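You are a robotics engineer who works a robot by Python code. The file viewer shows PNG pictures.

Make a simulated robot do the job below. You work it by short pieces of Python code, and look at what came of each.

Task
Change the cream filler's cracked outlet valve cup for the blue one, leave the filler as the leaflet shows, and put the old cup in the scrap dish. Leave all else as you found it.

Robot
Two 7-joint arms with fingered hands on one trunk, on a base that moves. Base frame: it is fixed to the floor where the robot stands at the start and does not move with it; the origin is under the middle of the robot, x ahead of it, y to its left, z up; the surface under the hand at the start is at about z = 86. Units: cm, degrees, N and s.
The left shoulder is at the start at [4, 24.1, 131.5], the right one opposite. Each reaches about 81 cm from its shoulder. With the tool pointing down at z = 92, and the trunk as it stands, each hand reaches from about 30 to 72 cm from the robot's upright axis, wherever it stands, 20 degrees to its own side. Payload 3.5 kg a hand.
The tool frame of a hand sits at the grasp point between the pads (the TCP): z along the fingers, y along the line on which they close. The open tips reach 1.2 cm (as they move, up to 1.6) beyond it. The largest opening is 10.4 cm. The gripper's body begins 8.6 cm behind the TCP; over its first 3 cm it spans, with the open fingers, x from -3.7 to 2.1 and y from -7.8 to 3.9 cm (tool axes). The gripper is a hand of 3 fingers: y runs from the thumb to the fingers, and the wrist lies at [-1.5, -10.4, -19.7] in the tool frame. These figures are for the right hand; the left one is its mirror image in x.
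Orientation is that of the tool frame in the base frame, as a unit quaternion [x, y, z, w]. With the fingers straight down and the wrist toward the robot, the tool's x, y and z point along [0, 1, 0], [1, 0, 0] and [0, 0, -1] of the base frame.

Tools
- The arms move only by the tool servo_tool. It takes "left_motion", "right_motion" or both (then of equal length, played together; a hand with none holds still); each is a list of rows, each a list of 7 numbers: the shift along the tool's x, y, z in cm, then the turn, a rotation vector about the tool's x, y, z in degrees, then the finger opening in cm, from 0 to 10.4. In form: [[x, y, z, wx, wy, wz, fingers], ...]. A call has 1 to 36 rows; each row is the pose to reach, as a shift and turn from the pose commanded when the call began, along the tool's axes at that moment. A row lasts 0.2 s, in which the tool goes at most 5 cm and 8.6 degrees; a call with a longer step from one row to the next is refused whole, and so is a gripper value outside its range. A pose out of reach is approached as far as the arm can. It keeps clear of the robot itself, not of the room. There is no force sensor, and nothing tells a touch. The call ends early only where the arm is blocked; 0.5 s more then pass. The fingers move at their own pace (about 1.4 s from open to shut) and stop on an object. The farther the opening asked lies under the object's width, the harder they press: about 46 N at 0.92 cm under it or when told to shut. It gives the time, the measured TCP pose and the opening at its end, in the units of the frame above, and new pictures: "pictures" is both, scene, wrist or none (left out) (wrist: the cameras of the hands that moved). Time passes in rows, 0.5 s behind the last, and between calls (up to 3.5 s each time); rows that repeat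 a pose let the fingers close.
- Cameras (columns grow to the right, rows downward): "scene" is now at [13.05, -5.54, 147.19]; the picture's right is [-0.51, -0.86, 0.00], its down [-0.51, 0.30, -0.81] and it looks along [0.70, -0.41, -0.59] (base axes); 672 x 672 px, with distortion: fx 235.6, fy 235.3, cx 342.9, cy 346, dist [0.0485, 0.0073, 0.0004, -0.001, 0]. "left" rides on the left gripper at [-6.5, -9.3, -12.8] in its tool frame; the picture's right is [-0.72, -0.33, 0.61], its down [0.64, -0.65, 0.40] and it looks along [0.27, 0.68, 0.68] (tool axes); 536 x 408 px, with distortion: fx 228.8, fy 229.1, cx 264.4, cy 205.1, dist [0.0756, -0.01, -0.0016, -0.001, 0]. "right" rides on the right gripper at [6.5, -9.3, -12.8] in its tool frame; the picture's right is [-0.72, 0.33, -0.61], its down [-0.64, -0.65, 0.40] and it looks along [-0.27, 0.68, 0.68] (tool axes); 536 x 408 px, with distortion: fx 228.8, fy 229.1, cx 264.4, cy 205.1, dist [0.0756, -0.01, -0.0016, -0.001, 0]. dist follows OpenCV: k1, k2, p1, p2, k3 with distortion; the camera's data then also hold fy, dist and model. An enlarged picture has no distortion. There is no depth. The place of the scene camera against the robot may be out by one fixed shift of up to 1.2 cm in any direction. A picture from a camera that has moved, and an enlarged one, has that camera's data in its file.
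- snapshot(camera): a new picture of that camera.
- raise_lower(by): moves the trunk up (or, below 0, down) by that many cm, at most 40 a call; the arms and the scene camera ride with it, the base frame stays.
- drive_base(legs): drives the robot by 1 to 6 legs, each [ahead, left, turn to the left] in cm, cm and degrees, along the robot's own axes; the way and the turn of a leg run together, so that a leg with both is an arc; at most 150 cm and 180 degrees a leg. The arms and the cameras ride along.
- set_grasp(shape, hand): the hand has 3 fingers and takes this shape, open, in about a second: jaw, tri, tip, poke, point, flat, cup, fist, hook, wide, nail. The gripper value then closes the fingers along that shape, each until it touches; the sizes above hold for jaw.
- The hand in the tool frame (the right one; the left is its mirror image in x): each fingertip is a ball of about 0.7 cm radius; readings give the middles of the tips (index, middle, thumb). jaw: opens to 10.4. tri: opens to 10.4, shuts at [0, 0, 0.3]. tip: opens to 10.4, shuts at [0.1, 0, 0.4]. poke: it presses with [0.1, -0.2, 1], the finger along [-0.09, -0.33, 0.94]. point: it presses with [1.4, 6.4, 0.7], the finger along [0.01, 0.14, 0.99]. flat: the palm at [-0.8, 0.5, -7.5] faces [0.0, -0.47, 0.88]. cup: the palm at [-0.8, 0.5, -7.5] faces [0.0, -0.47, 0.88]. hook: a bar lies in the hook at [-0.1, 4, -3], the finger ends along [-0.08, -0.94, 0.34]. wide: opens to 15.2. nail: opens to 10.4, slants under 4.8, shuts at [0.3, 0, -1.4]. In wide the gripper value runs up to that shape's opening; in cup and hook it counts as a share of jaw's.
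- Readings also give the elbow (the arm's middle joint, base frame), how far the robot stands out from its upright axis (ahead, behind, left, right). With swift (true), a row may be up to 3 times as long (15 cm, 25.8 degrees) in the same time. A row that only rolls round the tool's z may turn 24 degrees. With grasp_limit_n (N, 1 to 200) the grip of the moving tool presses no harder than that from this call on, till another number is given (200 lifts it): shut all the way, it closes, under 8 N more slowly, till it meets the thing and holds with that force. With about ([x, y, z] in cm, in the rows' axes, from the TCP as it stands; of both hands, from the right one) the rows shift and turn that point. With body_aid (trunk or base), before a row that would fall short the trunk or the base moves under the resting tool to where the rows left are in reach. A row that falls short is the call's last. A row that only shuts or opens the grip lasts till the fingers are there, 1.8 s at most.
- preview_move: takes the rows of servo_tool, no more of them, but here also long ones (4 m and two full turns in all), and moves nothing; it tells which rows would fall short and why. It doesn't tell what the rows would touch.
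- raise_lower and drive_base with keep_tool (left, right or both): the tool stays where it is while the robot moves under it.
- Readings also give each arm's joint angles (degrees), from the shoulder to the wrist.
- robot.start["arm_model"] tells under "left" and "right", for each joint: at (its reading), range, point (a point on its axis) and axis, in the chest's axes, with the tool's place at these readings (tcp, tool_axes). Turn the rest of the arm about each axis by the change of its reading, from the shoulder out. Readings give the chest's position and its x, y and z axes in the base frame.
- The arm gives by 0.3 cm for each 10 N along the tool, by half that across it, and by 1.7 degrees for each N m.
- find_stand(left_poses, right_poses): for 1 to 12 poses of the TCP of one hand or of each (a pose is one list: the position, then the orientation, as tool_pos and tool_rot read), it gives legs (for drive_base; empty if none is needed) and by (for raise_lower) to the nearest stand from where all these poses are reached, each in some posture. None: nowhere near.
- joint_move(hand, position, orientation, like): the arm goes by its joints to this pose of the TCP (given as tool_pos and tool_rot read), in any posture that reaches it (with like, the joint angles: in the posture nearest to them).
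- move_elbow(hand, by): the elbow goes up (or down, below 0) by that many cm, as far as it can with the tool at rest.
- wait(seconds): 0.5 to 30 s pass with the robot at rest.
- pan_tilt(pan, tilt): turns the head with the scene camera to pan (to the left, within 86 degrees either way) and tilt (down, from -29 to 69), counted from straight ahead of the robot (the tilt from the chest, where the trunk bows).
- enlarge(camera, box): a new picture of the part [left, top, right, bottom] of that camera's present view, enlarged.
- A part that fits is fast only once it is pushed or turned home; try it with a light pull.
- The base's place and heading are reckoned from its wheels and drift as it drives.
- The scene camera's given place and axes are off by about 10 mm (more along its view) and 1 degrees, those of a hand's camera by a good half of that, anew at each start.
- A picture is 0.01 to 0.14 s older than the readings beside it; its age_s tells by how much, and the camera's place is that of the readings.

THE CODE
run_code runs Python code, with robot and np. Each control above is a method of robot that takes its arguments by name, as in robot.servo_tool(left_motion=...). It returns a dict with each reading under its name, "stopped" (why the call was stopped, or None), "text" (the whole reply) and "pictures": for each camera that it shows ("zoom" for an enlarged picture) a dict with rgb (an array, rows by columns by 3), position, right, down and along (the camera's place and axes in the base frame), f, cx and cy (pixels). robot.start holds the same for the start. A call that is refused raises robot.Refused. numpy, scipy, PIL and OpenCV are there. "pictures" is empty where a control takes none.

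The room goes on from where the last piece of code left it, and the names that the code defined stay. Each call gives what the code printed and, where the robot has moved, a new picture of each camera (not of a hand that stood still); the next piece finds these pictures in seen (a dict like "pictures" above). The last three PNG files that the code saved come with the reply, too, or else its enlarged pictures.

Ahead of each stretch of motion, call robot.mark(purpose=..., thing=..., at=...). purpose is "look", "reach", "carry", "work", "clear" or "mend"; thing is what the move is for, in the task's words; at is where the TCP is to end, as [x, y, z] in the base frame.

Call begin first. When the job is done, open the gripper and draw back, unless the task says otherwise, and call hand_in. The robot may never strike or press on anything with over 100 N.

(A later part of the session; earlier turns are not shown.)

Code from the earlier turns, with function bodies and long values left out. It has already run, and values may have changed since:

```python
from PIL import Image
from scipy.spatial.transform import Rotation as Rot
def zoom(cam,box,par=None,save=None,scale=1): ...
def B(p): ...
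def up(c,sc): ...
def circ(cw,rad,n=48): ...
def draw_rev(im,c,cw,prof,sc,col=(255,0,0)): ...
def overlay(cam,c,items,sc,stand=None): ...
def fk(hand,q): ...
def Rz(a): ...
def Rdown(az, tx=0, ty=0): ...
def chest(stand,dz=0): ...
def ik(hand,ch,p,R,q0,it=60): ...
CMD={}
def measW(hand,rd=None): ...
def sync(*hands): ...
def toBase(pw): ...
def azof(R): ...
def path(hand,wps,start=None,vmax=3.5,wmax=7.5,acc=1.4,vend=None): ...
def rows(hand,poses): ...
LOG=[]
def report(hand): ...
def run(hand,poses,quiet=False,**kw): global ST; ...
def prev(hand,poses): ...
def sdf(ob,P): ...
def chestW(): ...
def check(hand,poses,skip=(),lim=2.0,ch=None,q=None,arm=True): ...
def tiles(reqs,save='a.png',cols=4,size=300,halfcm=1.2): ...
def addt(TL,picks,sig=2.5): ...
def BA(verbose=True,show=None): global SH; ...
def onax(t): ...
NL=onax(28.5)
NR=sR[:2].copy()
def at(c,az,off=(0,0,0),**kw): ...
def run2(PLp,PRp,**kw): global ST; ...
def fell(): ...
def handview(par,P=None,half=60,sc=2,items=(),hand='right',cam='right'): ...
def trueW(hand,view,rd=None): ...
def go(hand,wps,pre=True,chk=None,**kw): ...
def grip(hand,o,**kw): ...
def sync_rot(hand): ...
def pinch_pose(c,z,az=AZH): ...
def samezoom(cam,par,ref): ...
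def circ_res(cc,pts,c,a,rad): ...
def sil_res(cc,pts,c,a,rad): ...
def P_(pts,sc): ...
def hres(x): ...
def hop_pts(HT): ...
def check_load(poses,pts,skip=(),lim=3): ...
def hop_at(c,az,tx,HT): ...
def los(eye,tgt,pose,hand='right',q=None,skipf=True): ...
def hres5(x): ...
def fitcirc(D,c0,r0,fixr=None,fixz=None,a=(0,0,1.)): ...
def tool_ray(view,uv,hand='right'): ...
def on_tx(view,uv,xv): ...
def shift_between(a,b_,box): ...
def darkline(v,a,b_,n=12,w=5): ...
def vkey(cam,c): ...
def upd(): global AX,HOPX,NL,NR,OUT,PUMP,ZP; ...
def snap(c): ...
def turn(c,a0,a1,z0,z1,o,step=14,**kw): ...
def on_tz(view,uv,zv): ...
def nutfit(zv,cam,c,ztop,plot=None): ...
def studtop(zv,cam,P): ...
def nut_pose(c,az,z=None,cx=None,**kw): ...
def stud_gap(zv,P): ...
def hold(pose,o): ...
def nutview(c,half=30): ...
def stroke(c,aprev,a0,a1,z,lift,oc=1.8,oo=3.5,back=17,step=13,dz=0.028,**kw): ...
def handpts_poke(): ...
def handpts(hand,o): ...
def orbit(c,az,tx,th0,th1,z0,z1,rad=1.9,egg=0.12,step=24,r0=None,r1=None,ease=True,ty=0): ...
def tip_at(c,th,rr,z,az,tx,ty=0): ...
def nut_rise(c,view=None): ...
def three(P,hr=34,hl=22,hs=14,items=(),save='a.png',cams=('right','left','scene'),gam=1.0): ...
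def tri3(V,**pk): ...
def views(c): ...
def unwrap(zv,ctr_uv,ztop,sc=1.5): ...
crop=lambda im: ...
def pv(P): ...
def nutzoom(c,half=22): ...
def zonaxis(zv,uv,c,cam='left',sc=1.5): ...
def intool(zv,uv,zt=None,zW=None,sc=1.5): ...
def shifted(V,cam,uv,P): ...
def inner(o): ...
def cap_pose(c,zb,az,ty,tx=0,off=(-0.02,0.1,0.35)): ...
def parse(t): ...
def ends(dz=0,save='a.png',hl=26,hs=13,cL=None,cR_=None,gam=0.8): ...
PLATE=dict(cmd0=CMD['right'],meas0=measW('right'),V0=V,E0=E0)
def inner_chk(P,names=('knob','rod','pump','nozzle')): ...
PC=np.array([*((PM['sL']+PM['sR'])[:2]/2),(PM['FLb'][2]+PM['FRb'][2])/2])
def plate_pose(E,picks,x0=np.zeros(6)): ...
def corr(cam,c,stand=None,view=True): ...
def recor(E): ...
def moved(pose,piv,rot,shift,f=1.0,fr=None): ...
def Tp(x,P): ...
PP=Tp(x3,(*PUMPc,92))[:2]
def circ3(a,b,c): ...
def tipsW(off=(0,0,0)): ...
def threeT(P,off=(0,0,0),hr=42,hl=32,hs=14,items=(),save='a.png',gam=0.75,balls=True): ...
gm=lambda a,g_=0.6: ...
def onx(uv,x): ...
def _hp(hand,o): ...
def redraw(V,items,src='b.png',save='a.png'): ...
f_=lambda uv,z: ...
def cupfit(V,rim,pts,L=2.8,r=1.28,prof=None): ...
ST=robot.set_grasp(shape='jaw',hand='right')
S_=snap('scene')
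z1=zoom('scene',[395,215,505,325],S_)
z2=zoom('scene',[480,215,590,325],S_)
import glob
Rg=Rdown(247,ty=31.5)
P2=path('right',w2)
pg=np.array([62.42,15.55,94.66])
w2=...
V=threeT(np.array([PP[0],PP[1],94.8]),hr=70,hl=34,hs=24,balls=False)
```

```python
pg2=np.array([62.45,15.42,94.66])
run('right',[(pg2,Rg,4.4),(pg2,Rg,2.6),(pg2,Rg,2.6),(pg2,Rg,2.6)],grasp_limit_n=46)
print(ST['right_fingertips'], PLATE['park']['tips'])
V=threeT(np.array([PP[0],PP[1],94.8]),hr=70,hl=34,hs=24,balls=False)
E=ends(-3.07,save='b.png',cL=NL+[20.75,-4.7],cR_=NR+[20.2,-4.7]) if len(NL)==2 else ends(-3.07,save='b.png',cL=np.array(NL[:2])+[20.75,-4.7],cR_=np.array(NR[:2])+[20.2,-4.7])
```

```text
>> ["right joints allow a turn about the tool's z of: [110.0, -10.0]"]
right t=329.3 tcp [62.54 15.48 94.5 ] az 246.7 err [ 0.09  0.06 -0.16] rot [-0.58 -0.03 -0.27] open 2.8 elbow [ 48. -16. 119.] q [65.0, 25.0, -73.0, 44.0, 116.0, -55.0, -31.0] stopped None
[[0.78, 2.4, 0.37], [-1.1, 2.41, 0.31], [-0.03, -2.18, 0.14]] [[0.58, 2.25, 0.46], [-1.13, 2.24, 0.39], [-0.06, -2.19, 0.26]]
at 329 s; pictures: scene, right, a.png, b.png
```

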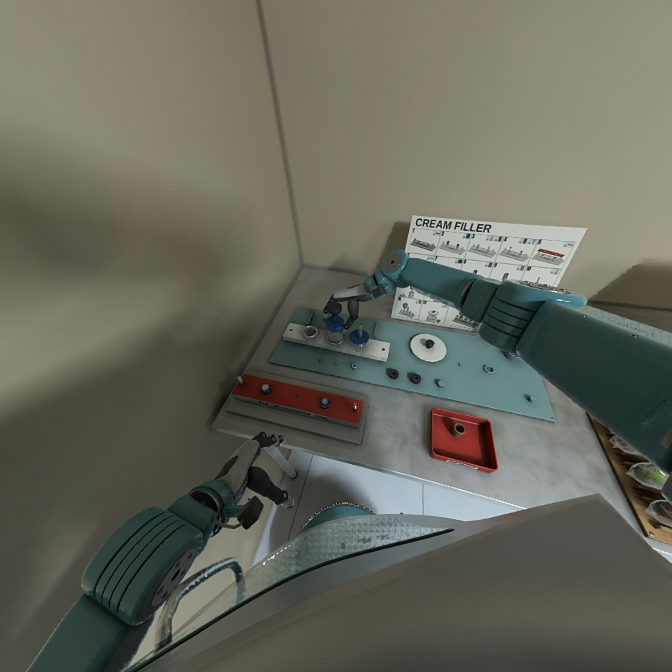

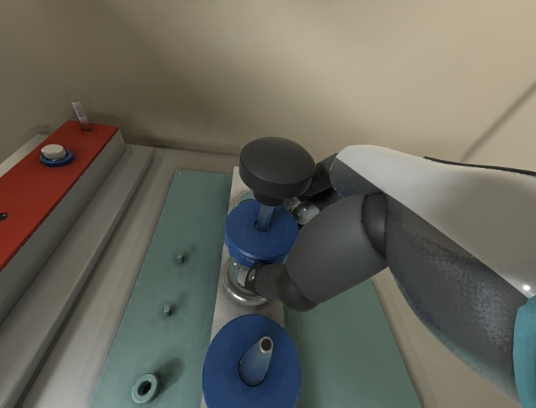

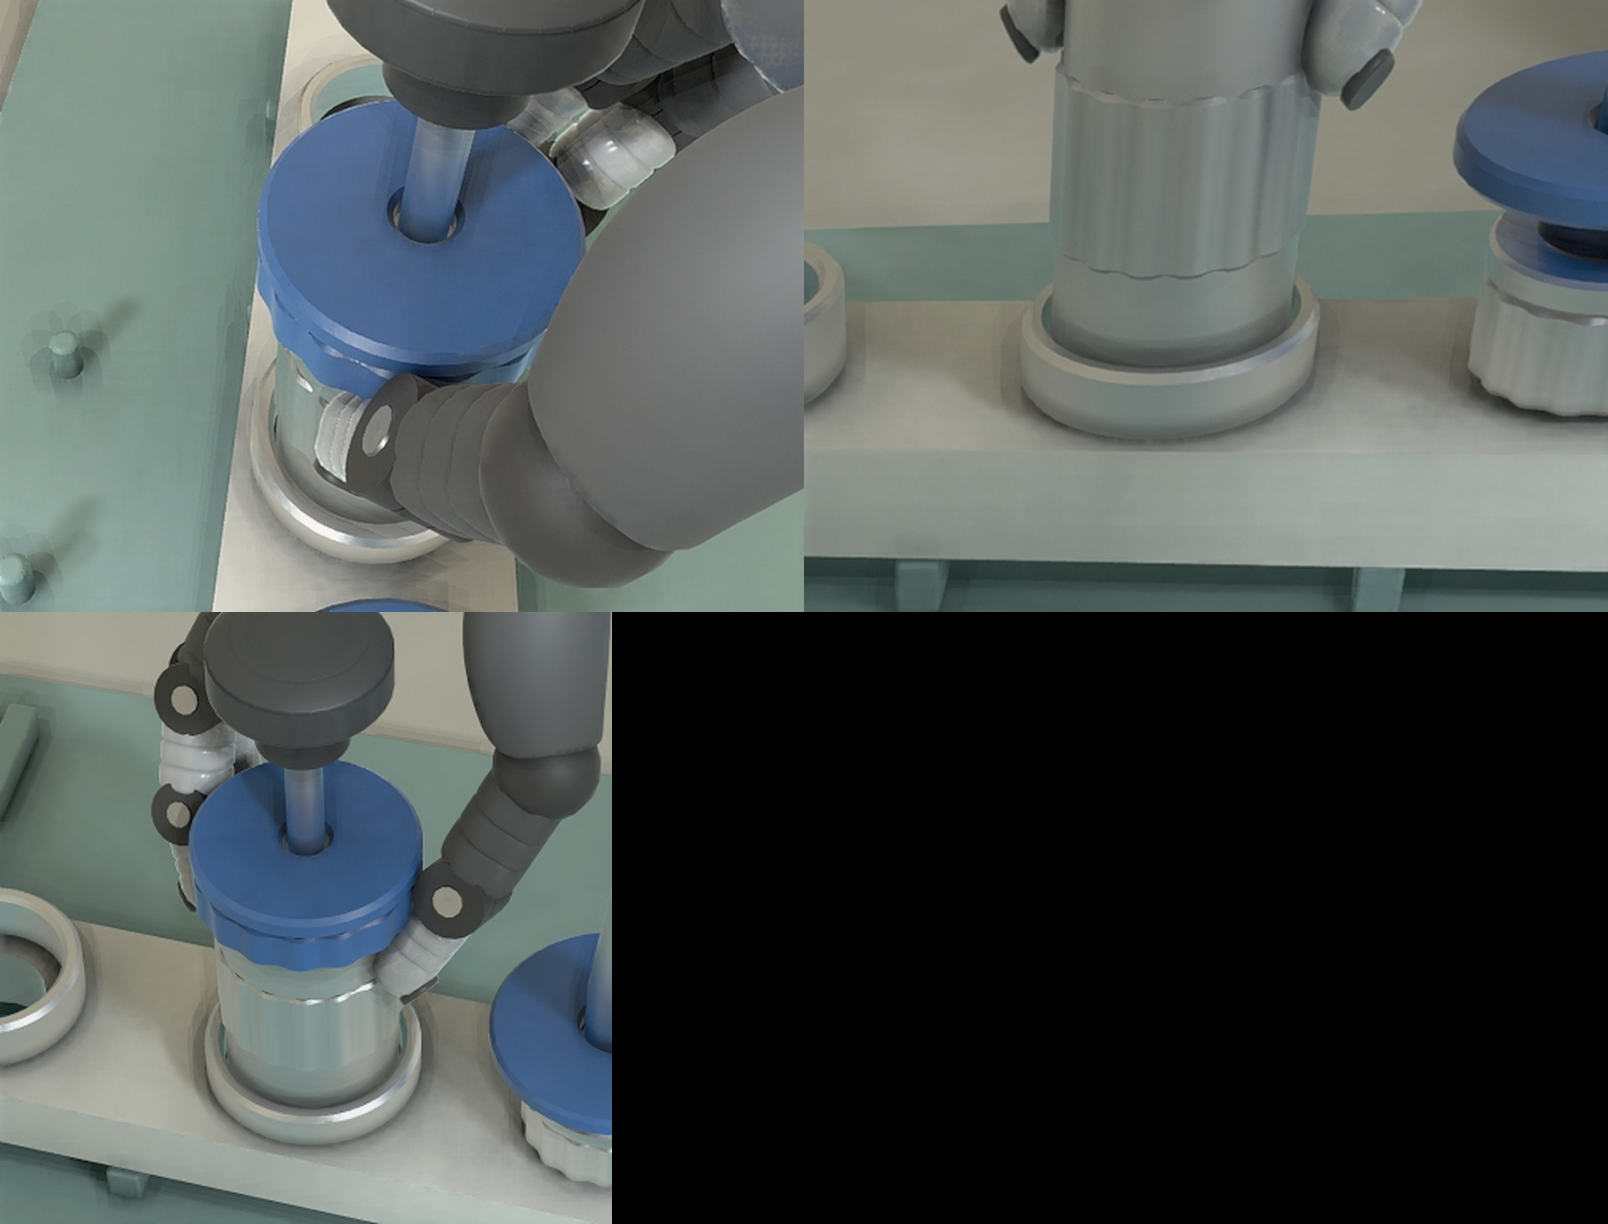

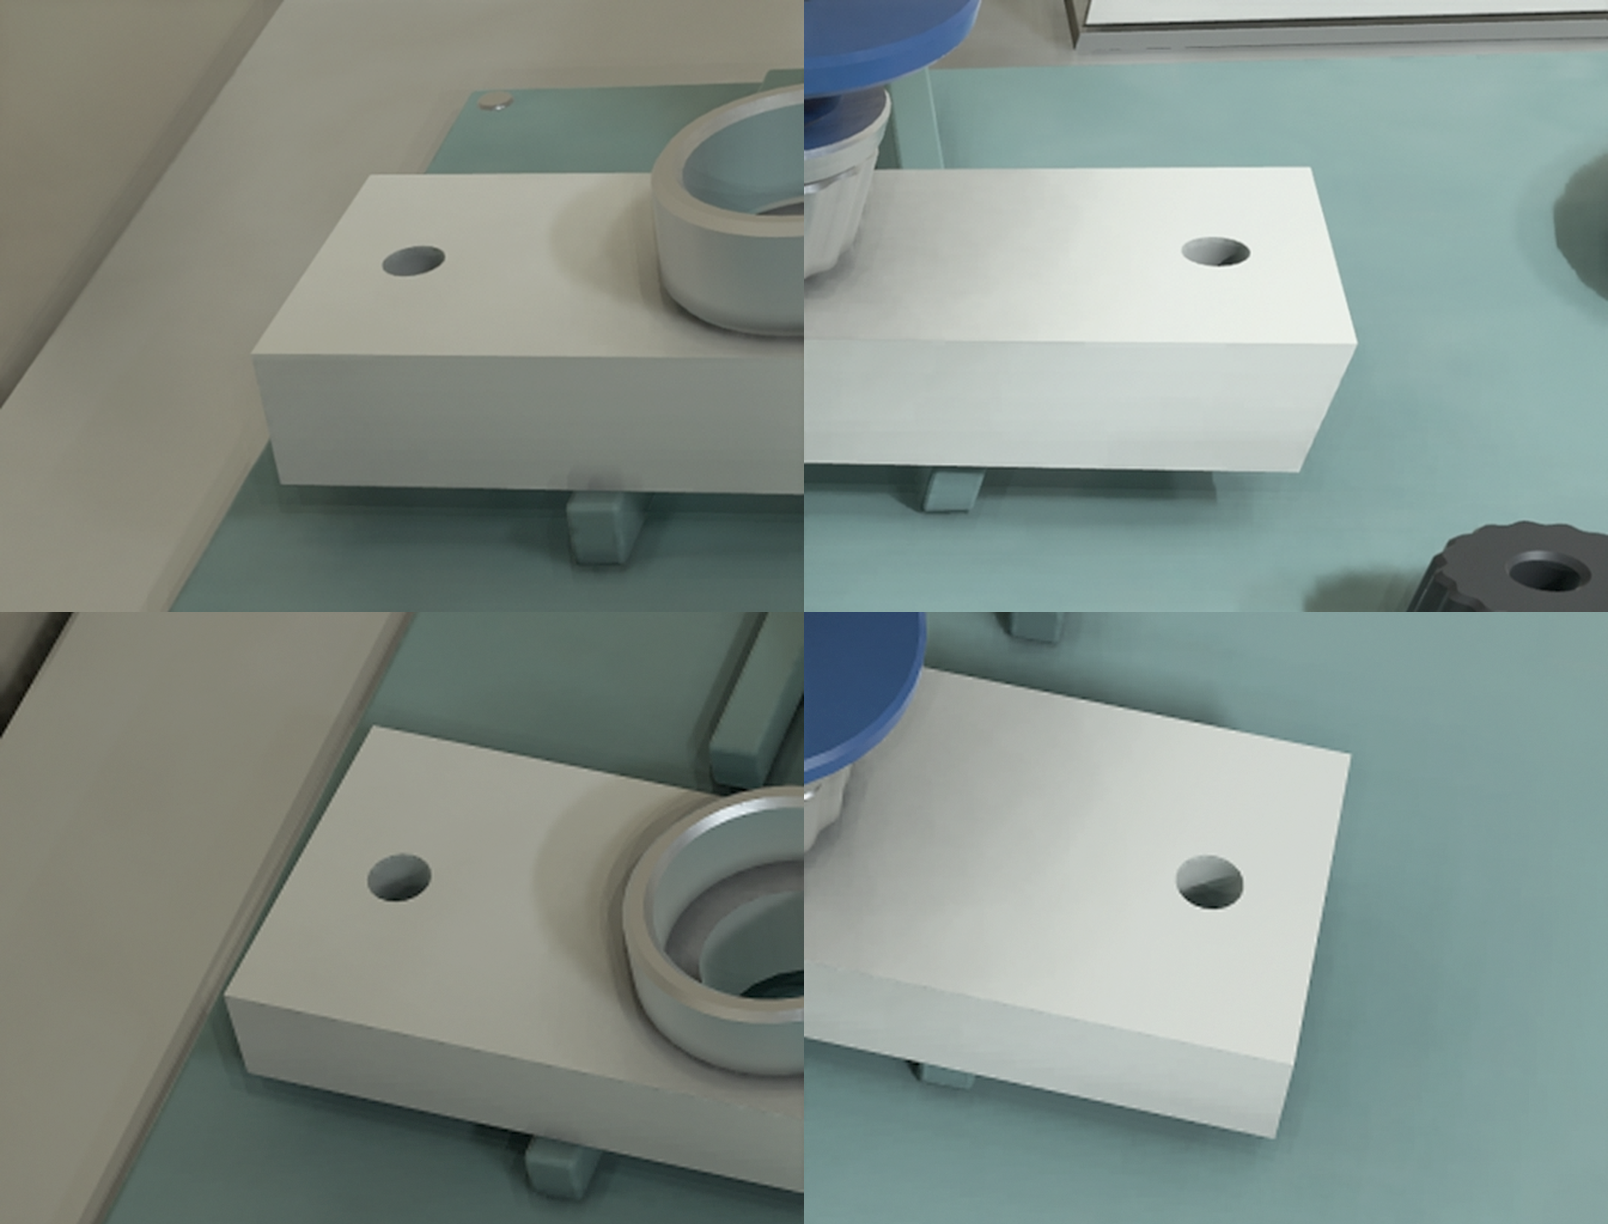

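```python
import re
for t in LOG[-75:]:
    m=re.search(r'time_s[^\d]*([\d.]+)',t); o=re.search(r'right_opening[^\d]*([\d.]+)',t); f=re.search(r'right_fingertips[^\n]*',t)
    if m and 195<float(m.group(1))<275 or float(m.group(1))>325: print(m.group(1),o and o.group(1),f and f.group(0)[-75:])
xg=plate_pose(E,dict(leftL=dict(FL=(253,353),BL=(371,175),FLb=(281,484),hL=(413.5,260.5)),leftR=dict(FR=(1357,343),BR=(1311,167),FRb=(1299,472),hR=(1216,251.5)),sceneL=dict(FL=(224,993),BL=(374,726),FLb=(247,1072),hL=(399,877.5)),sceneR=dict(FR=(1294,1063),BR=(1351,754),FRb=(1275,1138),hR=(1210,882))),PLATE['x_park'])
```

```text
196.7 0.0 ertips: [[0.31, -0.55, -0.01], [-0.95, -0.48, -4.69], [0.64, -0.36, -4.12]]
204.4 0.0 ngertips: [[0.22, -0.15, 0.1], [-0.95, -0.48, -4.69], [0.64, -0.36, -4.12]]
209.7 0.0 ngertips: [[0.27, -0.37, 0.1], [-0.95, -0.48, -4.69], [0.64, -0.36, -4.12]]
214.2 0.0 gertips: [[0.15, -0.09, 0.31], [-0.95, -0.48, -4.69], [0.64, -0.36, -4.12]]
217.3 3.34 _fingertips: [[0.64, 2.39, 0.36], [-1.05, 2.41, 0.32], [0.04, -2.56, 0.29]]
218.6 2.06 ht_fingertips: [[0.57, 1.74, 0.35], [-1.1, 1.5, 0.27], [-0.1, -1.84, 0.18]]
219.9 1.97 t_fingertips: [[0.76, 1.88, 0.38], [-1.1, 1.57, 0.35], [-0.03, -1.9, 0.28]]
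223.4 1.96 t_fingertips: [[0.64, 1.83, 0.44], [-1.12, 1.34, 0.39], [0.0, -1.93, 0.35]]
224.9 1.94 t_fingertips: [[0.53, 1.72, 0.48], [-1.12, 1.34, 0.39], [0.0, -1.93, 0.35]]
228.9 6.68 ht_fingertips: [[0.61, 4.1, 0.43], [-1.13, 4.11, 0.38], [0.03, -4.04, 0.3]]
230.3 3.59 fingertips: [[0.62, 2.64, 0.44], [-1.03, 2.53, 0.38], [-0.01, -2.84, 0.33]]
231.0 3.76 _fingertips: [[0.5, 2.69, 0.43], [-1.14, 2.43, 0.26], [-0.02, -3.03, 0.29]]
232.3 3.19 fingertips: [[0.45, 1.01, -0.04], [-1.05, 2.68, 0.45], [0.08, -2.07, 0.21]]
234.5 5.45 fingertips: [[0.58, 3.45, 0.37], [-1.05, 3.43, 0.38], [-0.06, -3.47, 0.31]]
236.0 2.91 _fingertips: [[1.04, 2.29, 0.33], [-1.18, 2.35, 0.26], [0.03, -2.24, 0.26]]
237.5 2.68 _fingertips: [[0.71, 2.32, 0.34], [-1.16, 2.29, 0.23], [-0.28, -2.33, 0.4]]
239.6 3.01 fingertips: [[0.47, 2.31, 0.41], [-1.23, 2.35, 0.37], [-0.13, -2.28, 0.29]]
243.8 3.0 fingertips: [[0.47, 2.31, 0.41], [-1.23, 2.35, 0.37], [-0.06, -2.19, 0.26]]
244.4 2.99 fingertips: [[0.58, 2.25, 0.46], [-1.13, 2.24, 0.39], [-0.06, -2.19, 0.26]]
246.4 5.75 _fingertips: [[0.62, 3.69, 0.45], [-1.05, 3.6, 0.38], [-0.01, -3.77, 0.29]]
249.2 7.89 fingertips: [[0.54, 4.69, 0.36], [-1.11, 4.67, 0.45], [-0.04, -4.74, 0.22]]
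252.0 2.27 t_fingertips: [[0.77, 1.57, 0.4], [-0.88, 1.64, 0.29], [0.09, -1.56, 0.25]]
254.1 1.15 t_fingertips: [[0.88, 1.14, 0.3], [-0.9, 1.09, 0.23], [-0.04, -1.08, 0.23]]
255.8 1.06 _fingertips: [[0.85, 1.11, 0.27], [-0.82, 1.02, 0.35], [0.03, -1.09, 0.32]]
258.0 1.0 _fingertips: [[0.89, 1.13, 0.39], [-0.84, 1.08, 0.49], [-0.05, -1.1, 0.22]]
259.3 1.0 _fingertips: [[0.89, 1.13, 0.39], [-0.84, 1.08, 0.49], [-0.05, -1.1, 0.22]]
260.8 1.94 _fingertips: [[0.91, 1.66, 0.47], [-0.89, 1.66, 0.47], [0.01, -1.78, 0.28]]
263.4 1.61 fingertips: [[0.85, 1.52, 0.42], [-0.84, 1.53, 0.39], [-0.03, -1.71, 0.34]]
264.7 0.01 fingertips: [[0.84, 0.59, 0.41], [-0.85, 0.36, 0.31], [-0.04, -0.64, 0.31]]
266.0 0.01 _fingertips: [[0.77, 0.41, 0.31], [-0.88, 0.18, 0.18], [0.07, -0.28, 0.09]]
267.0 0.01 _fingertips: [[0.77, 0.41, 0.31], [-0.88, 0.18, 0.18], [0.07, -0.28, 0.09]]
270.4 1.81 ngertips: [[0.31, 1.4, -1.36], [-0.88, -0.37, -4.74], [0.18, -1.84, -1.66]]
271.6 1.43 ingertips: [[0.31, 1.4, -1.36], [-0.88, -0.4, -4.65], [0.19, -1.46, -1.51]]
272.7 0.42 ngertips: [[0.38, 0.64, -1.37], [-0.89, -0.36, -4.96], [0.22, -1.1, -1.57]]
274.5 0.22 ingertips: [[0.36, 0.6, -1.35], [-0.93, -0.24, -5.78], [0.22, -1.1, -1.57]]
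327.9 5.25 ht_fingertips: [[0.6, 3.3, 0.38], [-1.01, 3.52, 0.42], [0.06, -3.42, 0.27]]
329.3 2.8 t_fingertips: [[0.78, 2.4, 0.37], [-1.1, 2.41, 0.31], [-0.03, -2.18, 0.14]]
shift [20.51 -4.69 -3.08] rot [-0.03  0.17 -0.95] rms px 1.2 max 3.5
 hole L lower end vs stud top [20.73 -4.67 -6.46]
 hole R lower end vs stud top [20.24 -4.74 -6.47]
at 329 s; pictures: none, as the robot has not moved
```

```python
robot.mark(purpose='carry',thing='top plate',at=list(toBase(np.array([41.9,20.1,97.6]))))
PLATE['g2']=dict(cmd=(CMD['right'][0].copy(),CMD['right'][1].copy()),x=xg)
p0,R0=CMD['right']; p0=p0.copy()
go('right',[dict(p=p0+[0,0,0.8],v=0.35,b=0.3),dict(p=p0+[-0.6,0.15,3.2],v=0.9)],acc=0.5)
print(ST['right_fingertips'])
E=ends(-0.1,save='a.png',cL=np.array(NL[:2])+[20.15,-4.55],cR_=np.array(NR[:2])+[19.6,-4.55])
```

```text
>> ["right joints allow a turn about the tool's z of: [110.0, -20.0]"]
right t=331.8 tcp [61.76 15.65 97.79] az 246.9 err [-0.09  0.08 -0.07] rot [-0.19 -0.05 -0.1 ] open 2.98 elbow [ 49. -18. 120.] q [68.0, 30.0, -76.0, 54.0, 116.0, -53.0, -24.0] stopped None
[[0.49, 2.36, 0.5], [-1.12, 2.17, 0.21], [-0.12, -2.32, 0.27]]
at 332 s; pictures: scene, right, a.png
```

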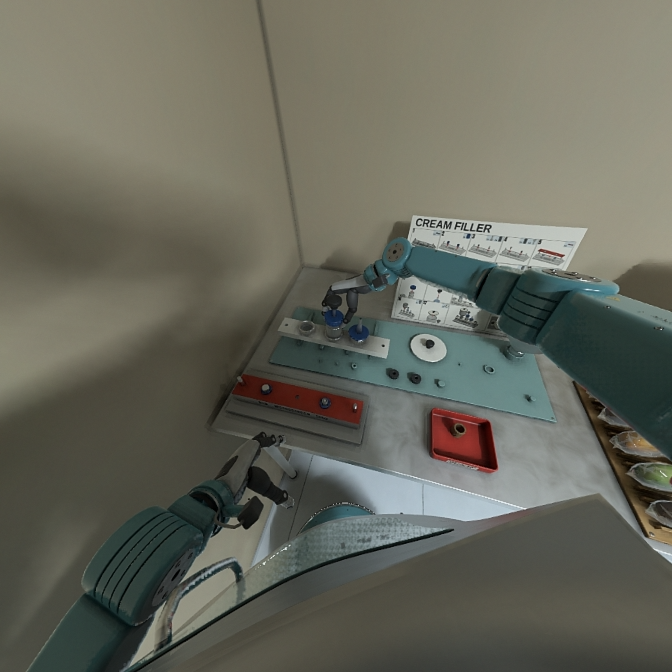

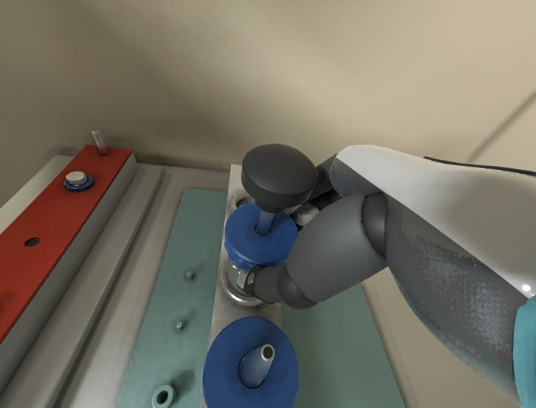

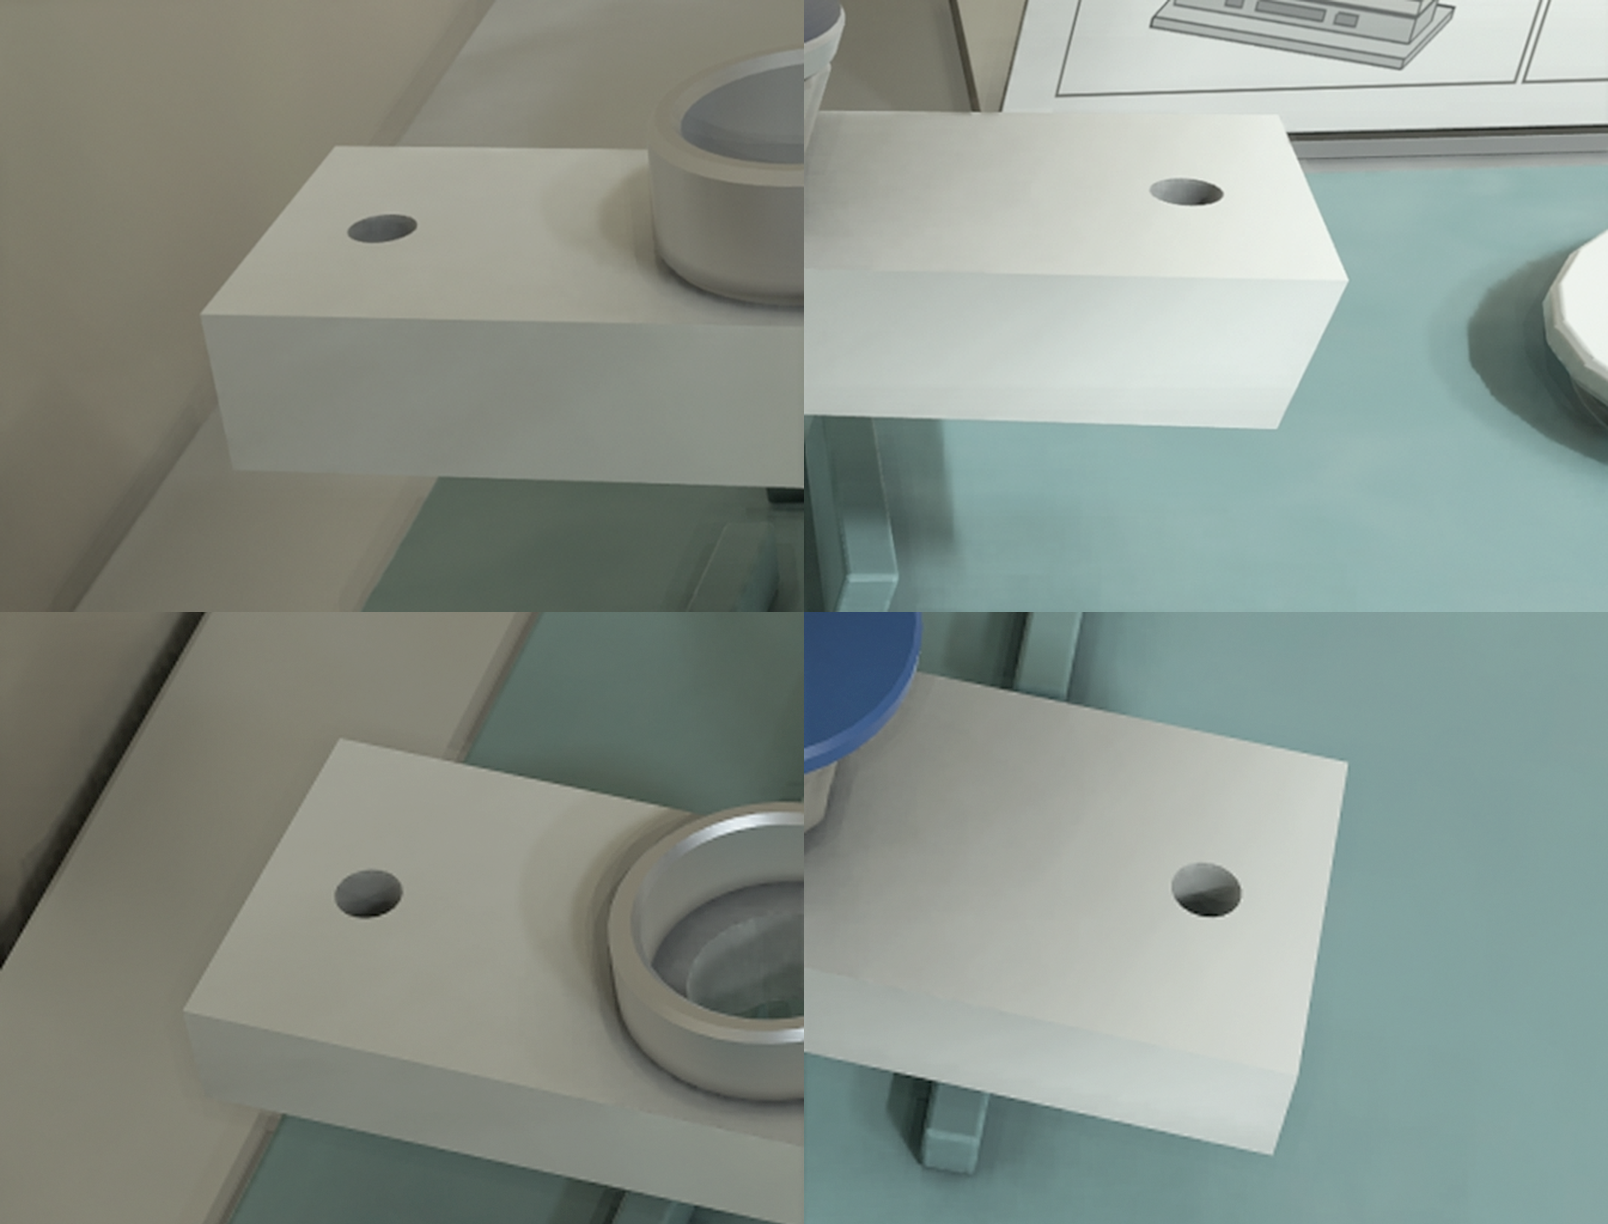

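```python
x1=plate_pose(E,dict(leftL=dict(FL=(201,314),BL=(335,146),FLb=(234,470),hL=(382.5,228)),leftR=dict(FR=(1348,281),BR=(1279,115),FRb=(1277,429),hR=(1186.5,192)),sceneL=dict(FL=(184,1010),BL=(340,738),hL=(368.5,894)),sceneR=dict(FR=(1297,1077),BR=(1348,762),FRb=(1273,1155),hR=(1206.5,889.5))),xg+[-0.6,0.15,3,0,0,0])
def plate_target(cmd,x,xt):
    """hand pose that takes the plate from pose x to pose xt"""
    Q=(Rot.from_rotvec(np.radians(xt[3:]))*Rot.from_rotvec(np.radians(x[3:])).inv()).as_matrix()
    return (PC+xt[:3]+Q@(cmd[0]-PC-x[:3]),Q@cmd[1])
tg=plate_target(CMD['right'],x1,np.array([0,0,4.4,0,0,0.])); print(tg)
```

```text
shift [19.51 -4.31 -0.03] rot [ 1.9   1.13 -0.06] rms px 1.5 max 3.1
 hole L lower end vs stud top [19.52 -4.29 -2.94]
 hole R lower end vs stud top [19.46 -4.36 -3.9 ]
(array([ 42.2 ,  20.11, 102.32]), array([[-0.8 ,  0.39, -0.46],
       [ 0.35,  0.92,  0.18],
       [ 0.5 , -0.02, -0.87]]))
at 332 s; pictures: none, as the robot has not moved
```

```python
p0,R0=CMD['right']; p0=p0.copy()
wp=[dict(p=[57.5,16.8,101.8],R=tg[1],b=3),dict(p=[47,19.3,103.0],b=3),dict(p=tg[0],v=1.2)]
P=path('right',wp,vmax=1.8,acc=0.35)
# plate points in tool frame
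ppts=np.array([[x,y,z] for x,y in [(39.5,36.36),(45.09,36.14),(38.41,4.76),(43.93,4.57),(42.28,34.68),(41.23,6.26),(41.6,13.5),(42.1,28.5),(39,20.5),(44.5,20.3)] for z in (90.95,92.7)])
Tn=lambda x,P_:PC+Rot.from_rotvec(np.radians(x[3:])).apply(P_-PC)+x[:3]
LP=(Tn(x1,ppts)-p0)@R0
carried=('neck','knob','pump','nozzle','disc','union','barrel','rod','plate')
check_load(P,LP,skip=carried); check('right',P,skip=carried); pv(P)
```

```text
load clearances {'nutL': (1.05, 17), 'nutR': (1.05, 17), 'inV': (2.75, 17), 'stem': (2.85, 17)}
18 rows; clearances {} ik err 0.01 end q [76.0, 37.0, -93.0, 107.0, 75.0, -37.0, 42.0]
every row is in reach
right fingertips at the last pose, as now bent (base frame): [[63.2, -8.6, 102.1], [64.0, -9.8, 101.4], [60.1, -12.2, 102.0]]
at 332 s; pictures: scene
```

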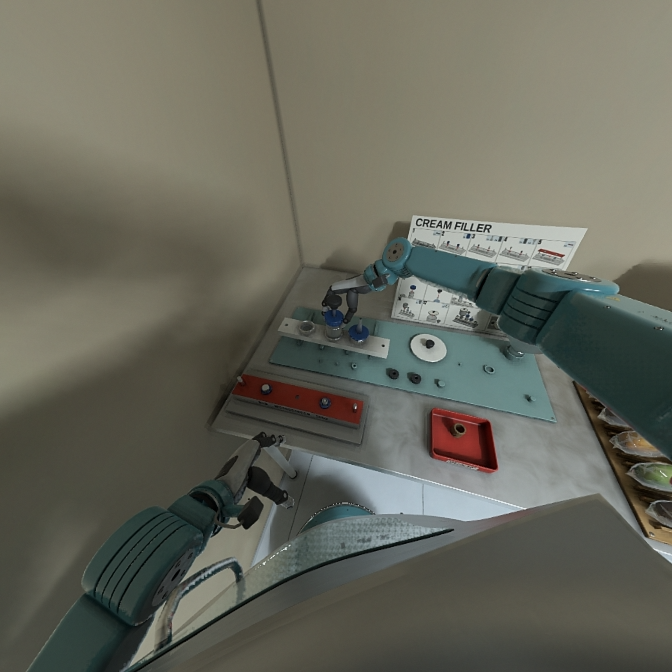

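```python
wp=[dict(p=[57.5,16.8,101.9],R=tg[1],b=3),dict(p=[47,19.3,103.2],b=3),dict(p=tg[0]+[0,0,0.2],v=1.2)]
go('right',wp,vmax=1.8,acc=0.35,pre=False)
print(ST['right_fingertips'])
E=ends(3.8,save='a.png',hl=32,hs=15)
```

```text
>> ["right joints allow a turn about the tool's z of: [170.0, -10.0]"]
right t=335.8 tcp [ 42.03  20.12 102.38] az 247.2 err [-0.17  0.02 -0.14] rot [ 0.03 -0.03  0.18] open 2.94 elbow [ 50. -21. 124.] q [77.0, 36.0, -93.0, 107.0, 75.0, -36.0, 42.0] stopped None
[[0.49, 2.36, 0.5], [-1.21, 2.18, 0.42], [-0.03, -2.27, 0.31]]
at 336 s; pictures: scene, right, a.png
```

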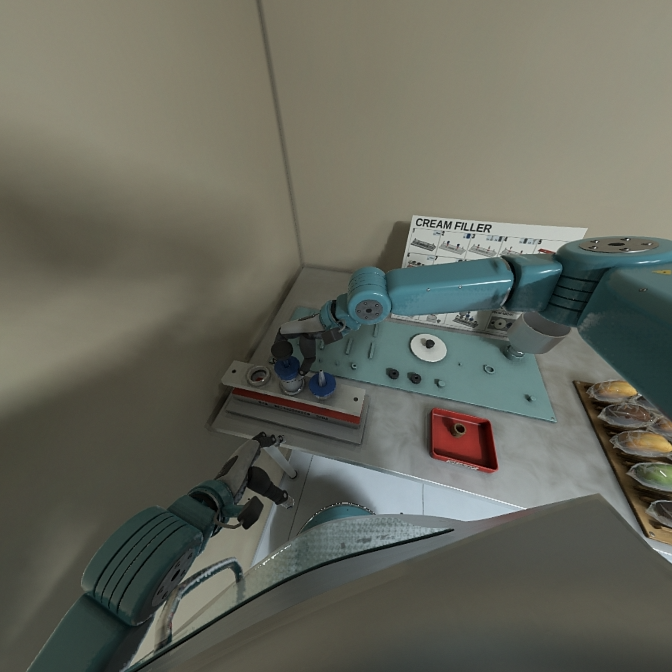

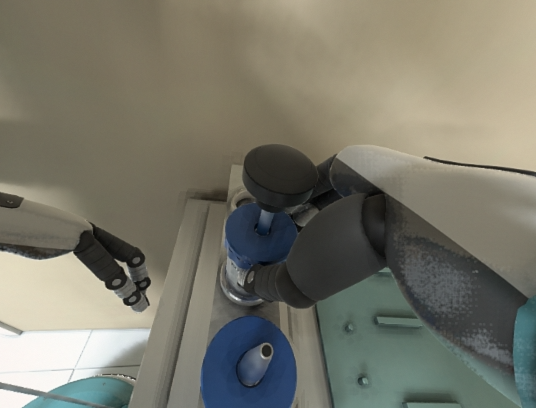

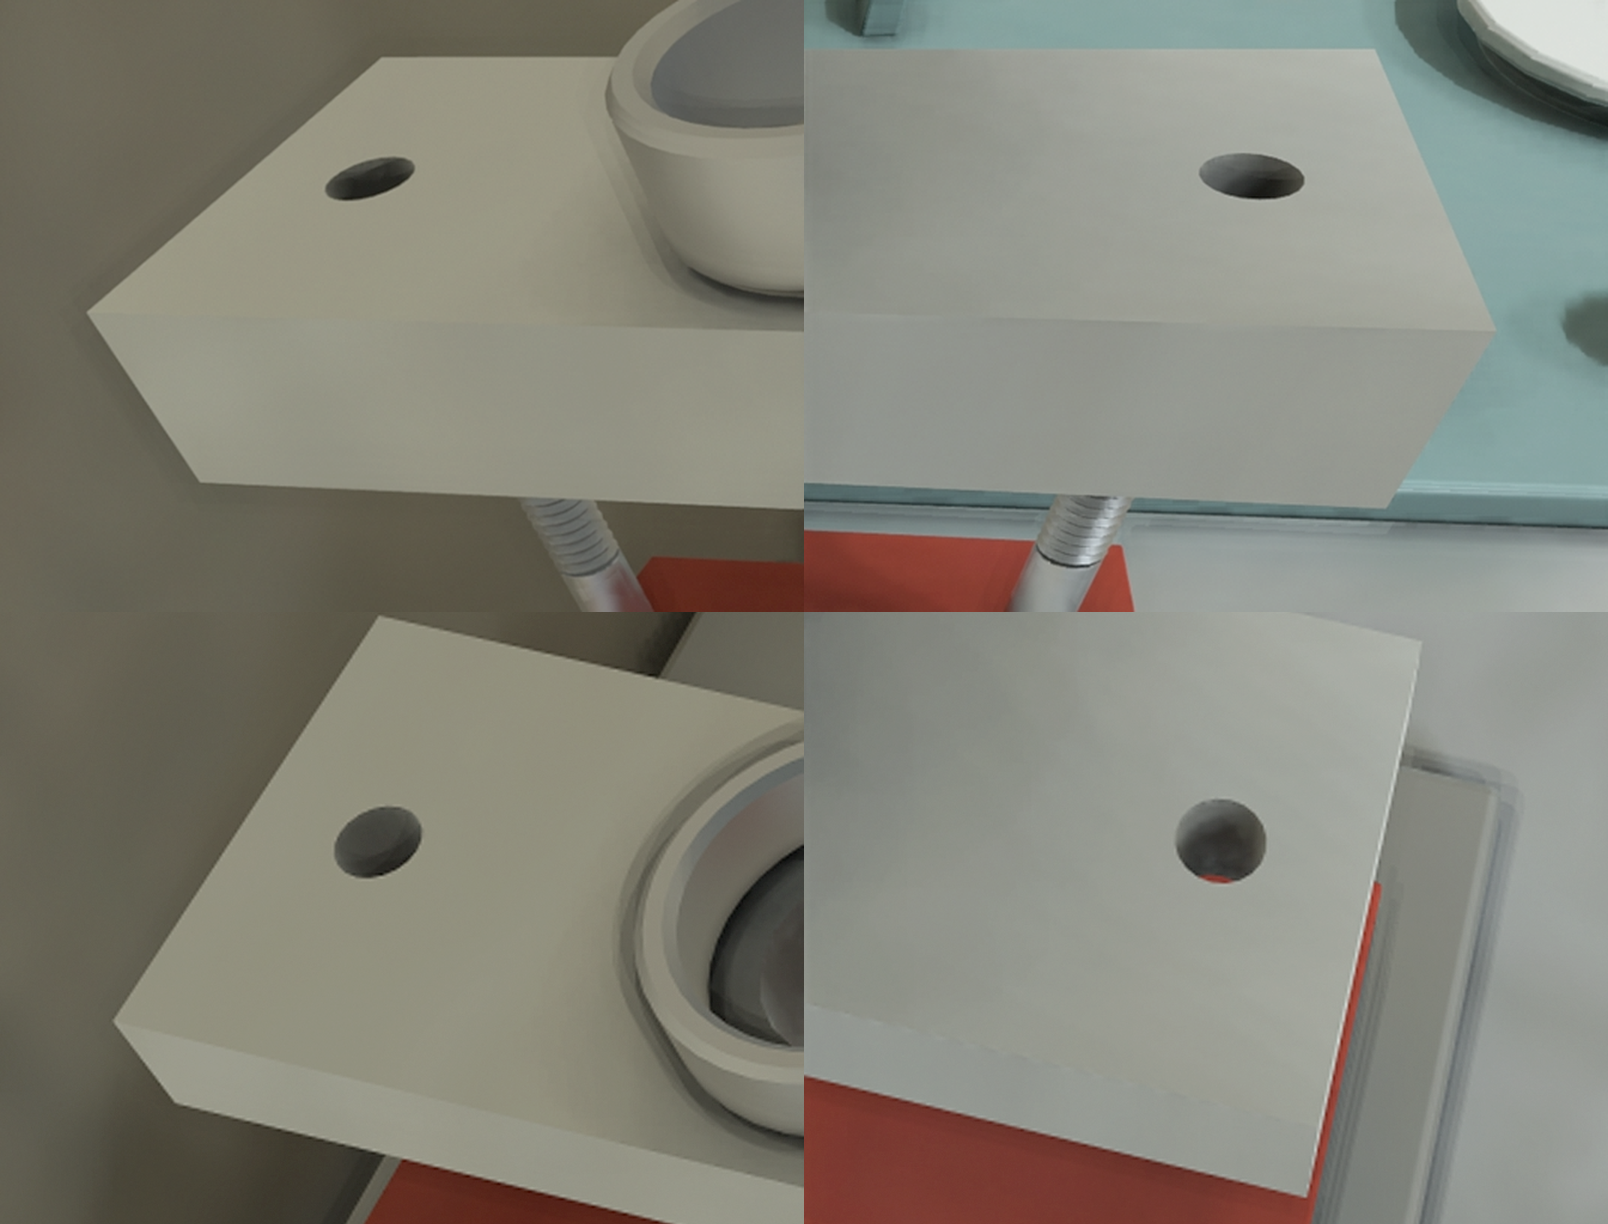

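```python
x2=plate_pose(E,dict(leftL=dict(FL=(87,312),BL=(381,57),FLb=(201,482),hL=(369.5,178)),leftR=dict(FR=(1496,330),BR=(1375,49),FRb=(1388,508),hR=(1251.5,176)),sceneL=dict(FL=(113,1020),BL=(380,616),FLb=(175,1103),hL=(378,842)),sceneR=dict(BR=(1420,642),FRb=(1307,1197),hR=(1220.5,841))),np.array([0,0,4.5,0,0,0.]))
```

```text
shift [-0.09  0.03  4.46] rot [0.3  1.   0.05] rms px 1.4 max 2.5
 hole L lower end vs stud top [-0.11  0.06  1.15]
 hole R lower end vs stud top [-0.11 -0.03  0.98]
at 336 s; pictures: none, as the robot has not moved
```

```python
tg=plate_target(CMD['right'],x2,np.array([-0.01,0,3.68,0,0,0.])); print(tg[0]-CMD['right'][0])
go('right',[dict(p=tg[0],R=tg[1],v=0.3)],pre=False)
E=ends(3.3,save='a.png',hl=32,hs=15)
```

```text
[-0.04  0.01 -0.77]
>> ["right joints allow a turn about the tool's z of: [170.0, -10.0]"]
right t=337.4 tcp [ 42.06  20.07 101.71] az 247.0 err [-0.11 -0.04 -0.04] rot [ 0.06 -0.09  0.08] open 2.95 elbow [ 50. -21. 124.] q [76.0, 36.0, -94.0, 107.0, 72.0, -37.0, 44.0] stopped None
at 338 s; pictures: scene, right, a.png
```

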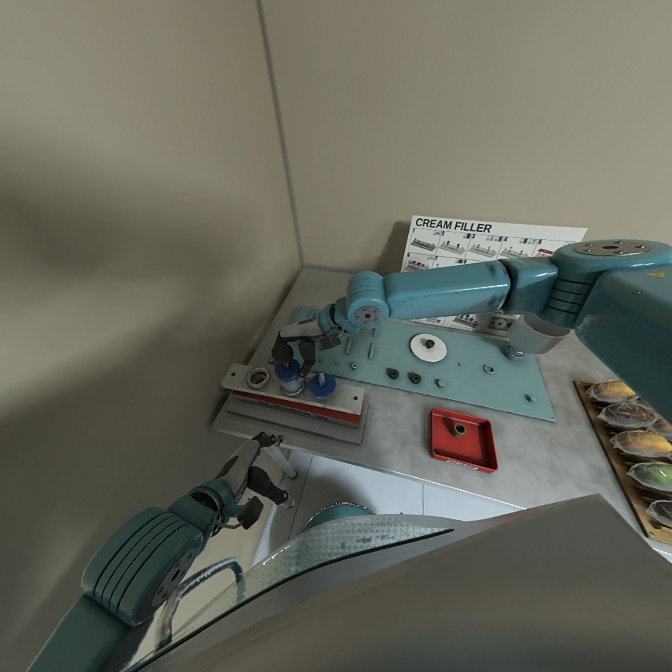

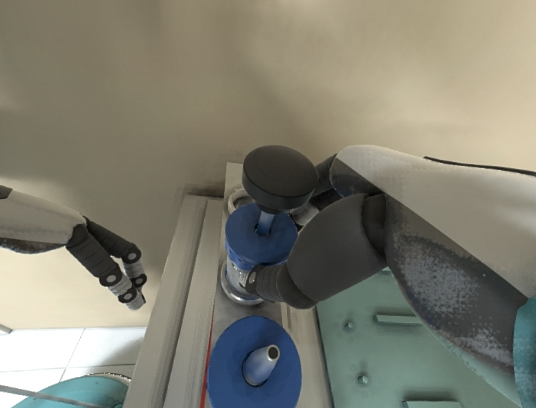

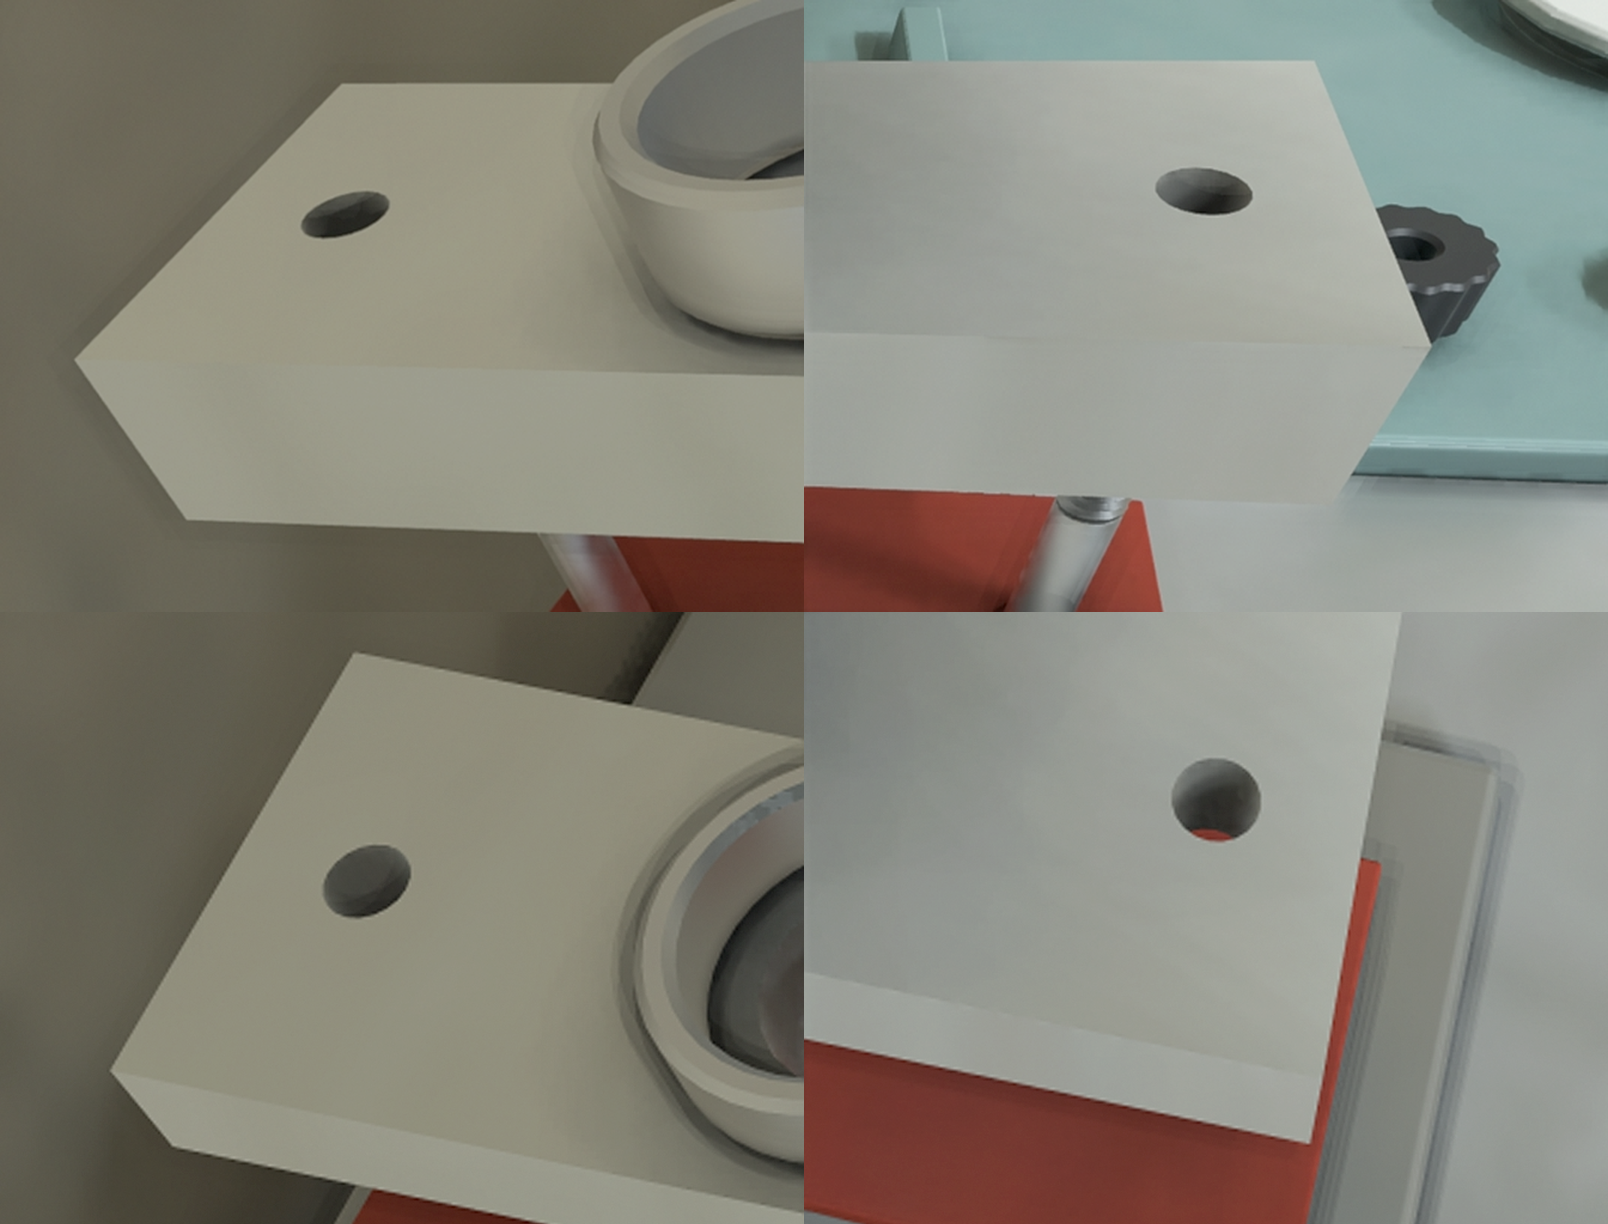

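```python
x3_=plate_pose(E,dict(leftL=dict(FL=(75,359),BL=(342,83.5),FLb=(187,519),hL=(345.5,214.5)),leftR=dict(FR=(1432,347),BR=(1315,61),FRb=(1332,505),hR=(1204,191)),sceneL=dict(FL=(110,1070),BL=(354,652),FLb=(173,1146),hL=(366.5,881)),sceneR=dict(FRb=(1311,1143),hR=(1216,799.5))),np.array([0,0,3.7,0,0,0.]))
print(ST['right_fingertips'])
```

```text
shift [0.06 0.18 3.69] rot [ 0.92 -0.51  2.28] rms px 1.3 max 3.4
 hole L lower end vs stud top [-0.52  0.22  0.55]
 hole R lower end vs stud top [0.6  0.11 0.06]
[[0.53, 2.42, 0.47], [-1.21, 2.18, 0.42], [-0.09, -2.16, 0.33]]
at 338 s; pictures: none, as the robot has not moved
```

```python
a0=np.array(Image.open('a.png')).astype(int)
E=ends(3.3,save='b.png',hl=32,hs=15)
a1=np.array(Image.open('b.png')).astype(int)
Image.fromarray(np.clip(128+3*(a1-a0),0,255).astype(np.uint8)).resize((804,612)).save('c.png')
import os; os.remove('b.png')
```

```text
at 338 s; pictures: c.png
```

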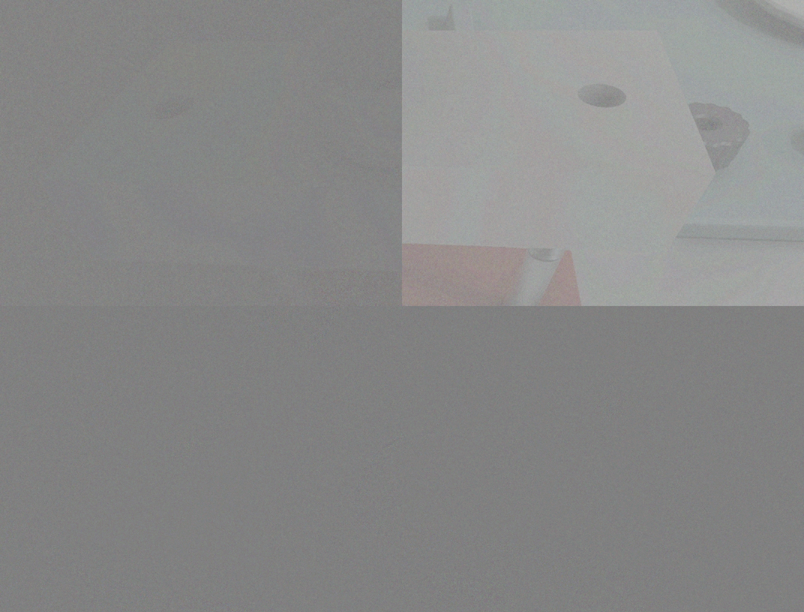

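```python
tg=plate_target(CMD['right'],x3_,np.array([0,0,3.72,0,0,0.])); print(tg[0]-CMD['right'][0])
P=path('right',[dict(p=tg[0],R=tg[1],v=0.3)],wmax=0.9); print(len(P))
run('right',P)
print(ST['right_fingertips'])
E=ends(3.3,save='a.png',hl=32,hs=15)
```

```text
[-0.01 -0.08  0.03]
3
>> ["right joints allow a turn about the tool's z of: [160.0, -10.0]"]
right t=338.6 tcp [ 42.03  20.05 101.72] az 244.9 err [-0.12  0.02 -0.06] rot [-0.24 -0.15  0.2 ] open 2.97 elbow [ 50. -21. 124.] q [76.0, 36.0, -94.0, 108.0, 70.0, -38.0, 48.0] stopped None
[[0.76, 2.47, 0.42], [-1.1, 2.2, 0.34], [-0.09, -2.16, 0.33]]
at 339 s; pictures: scene, a.png
```

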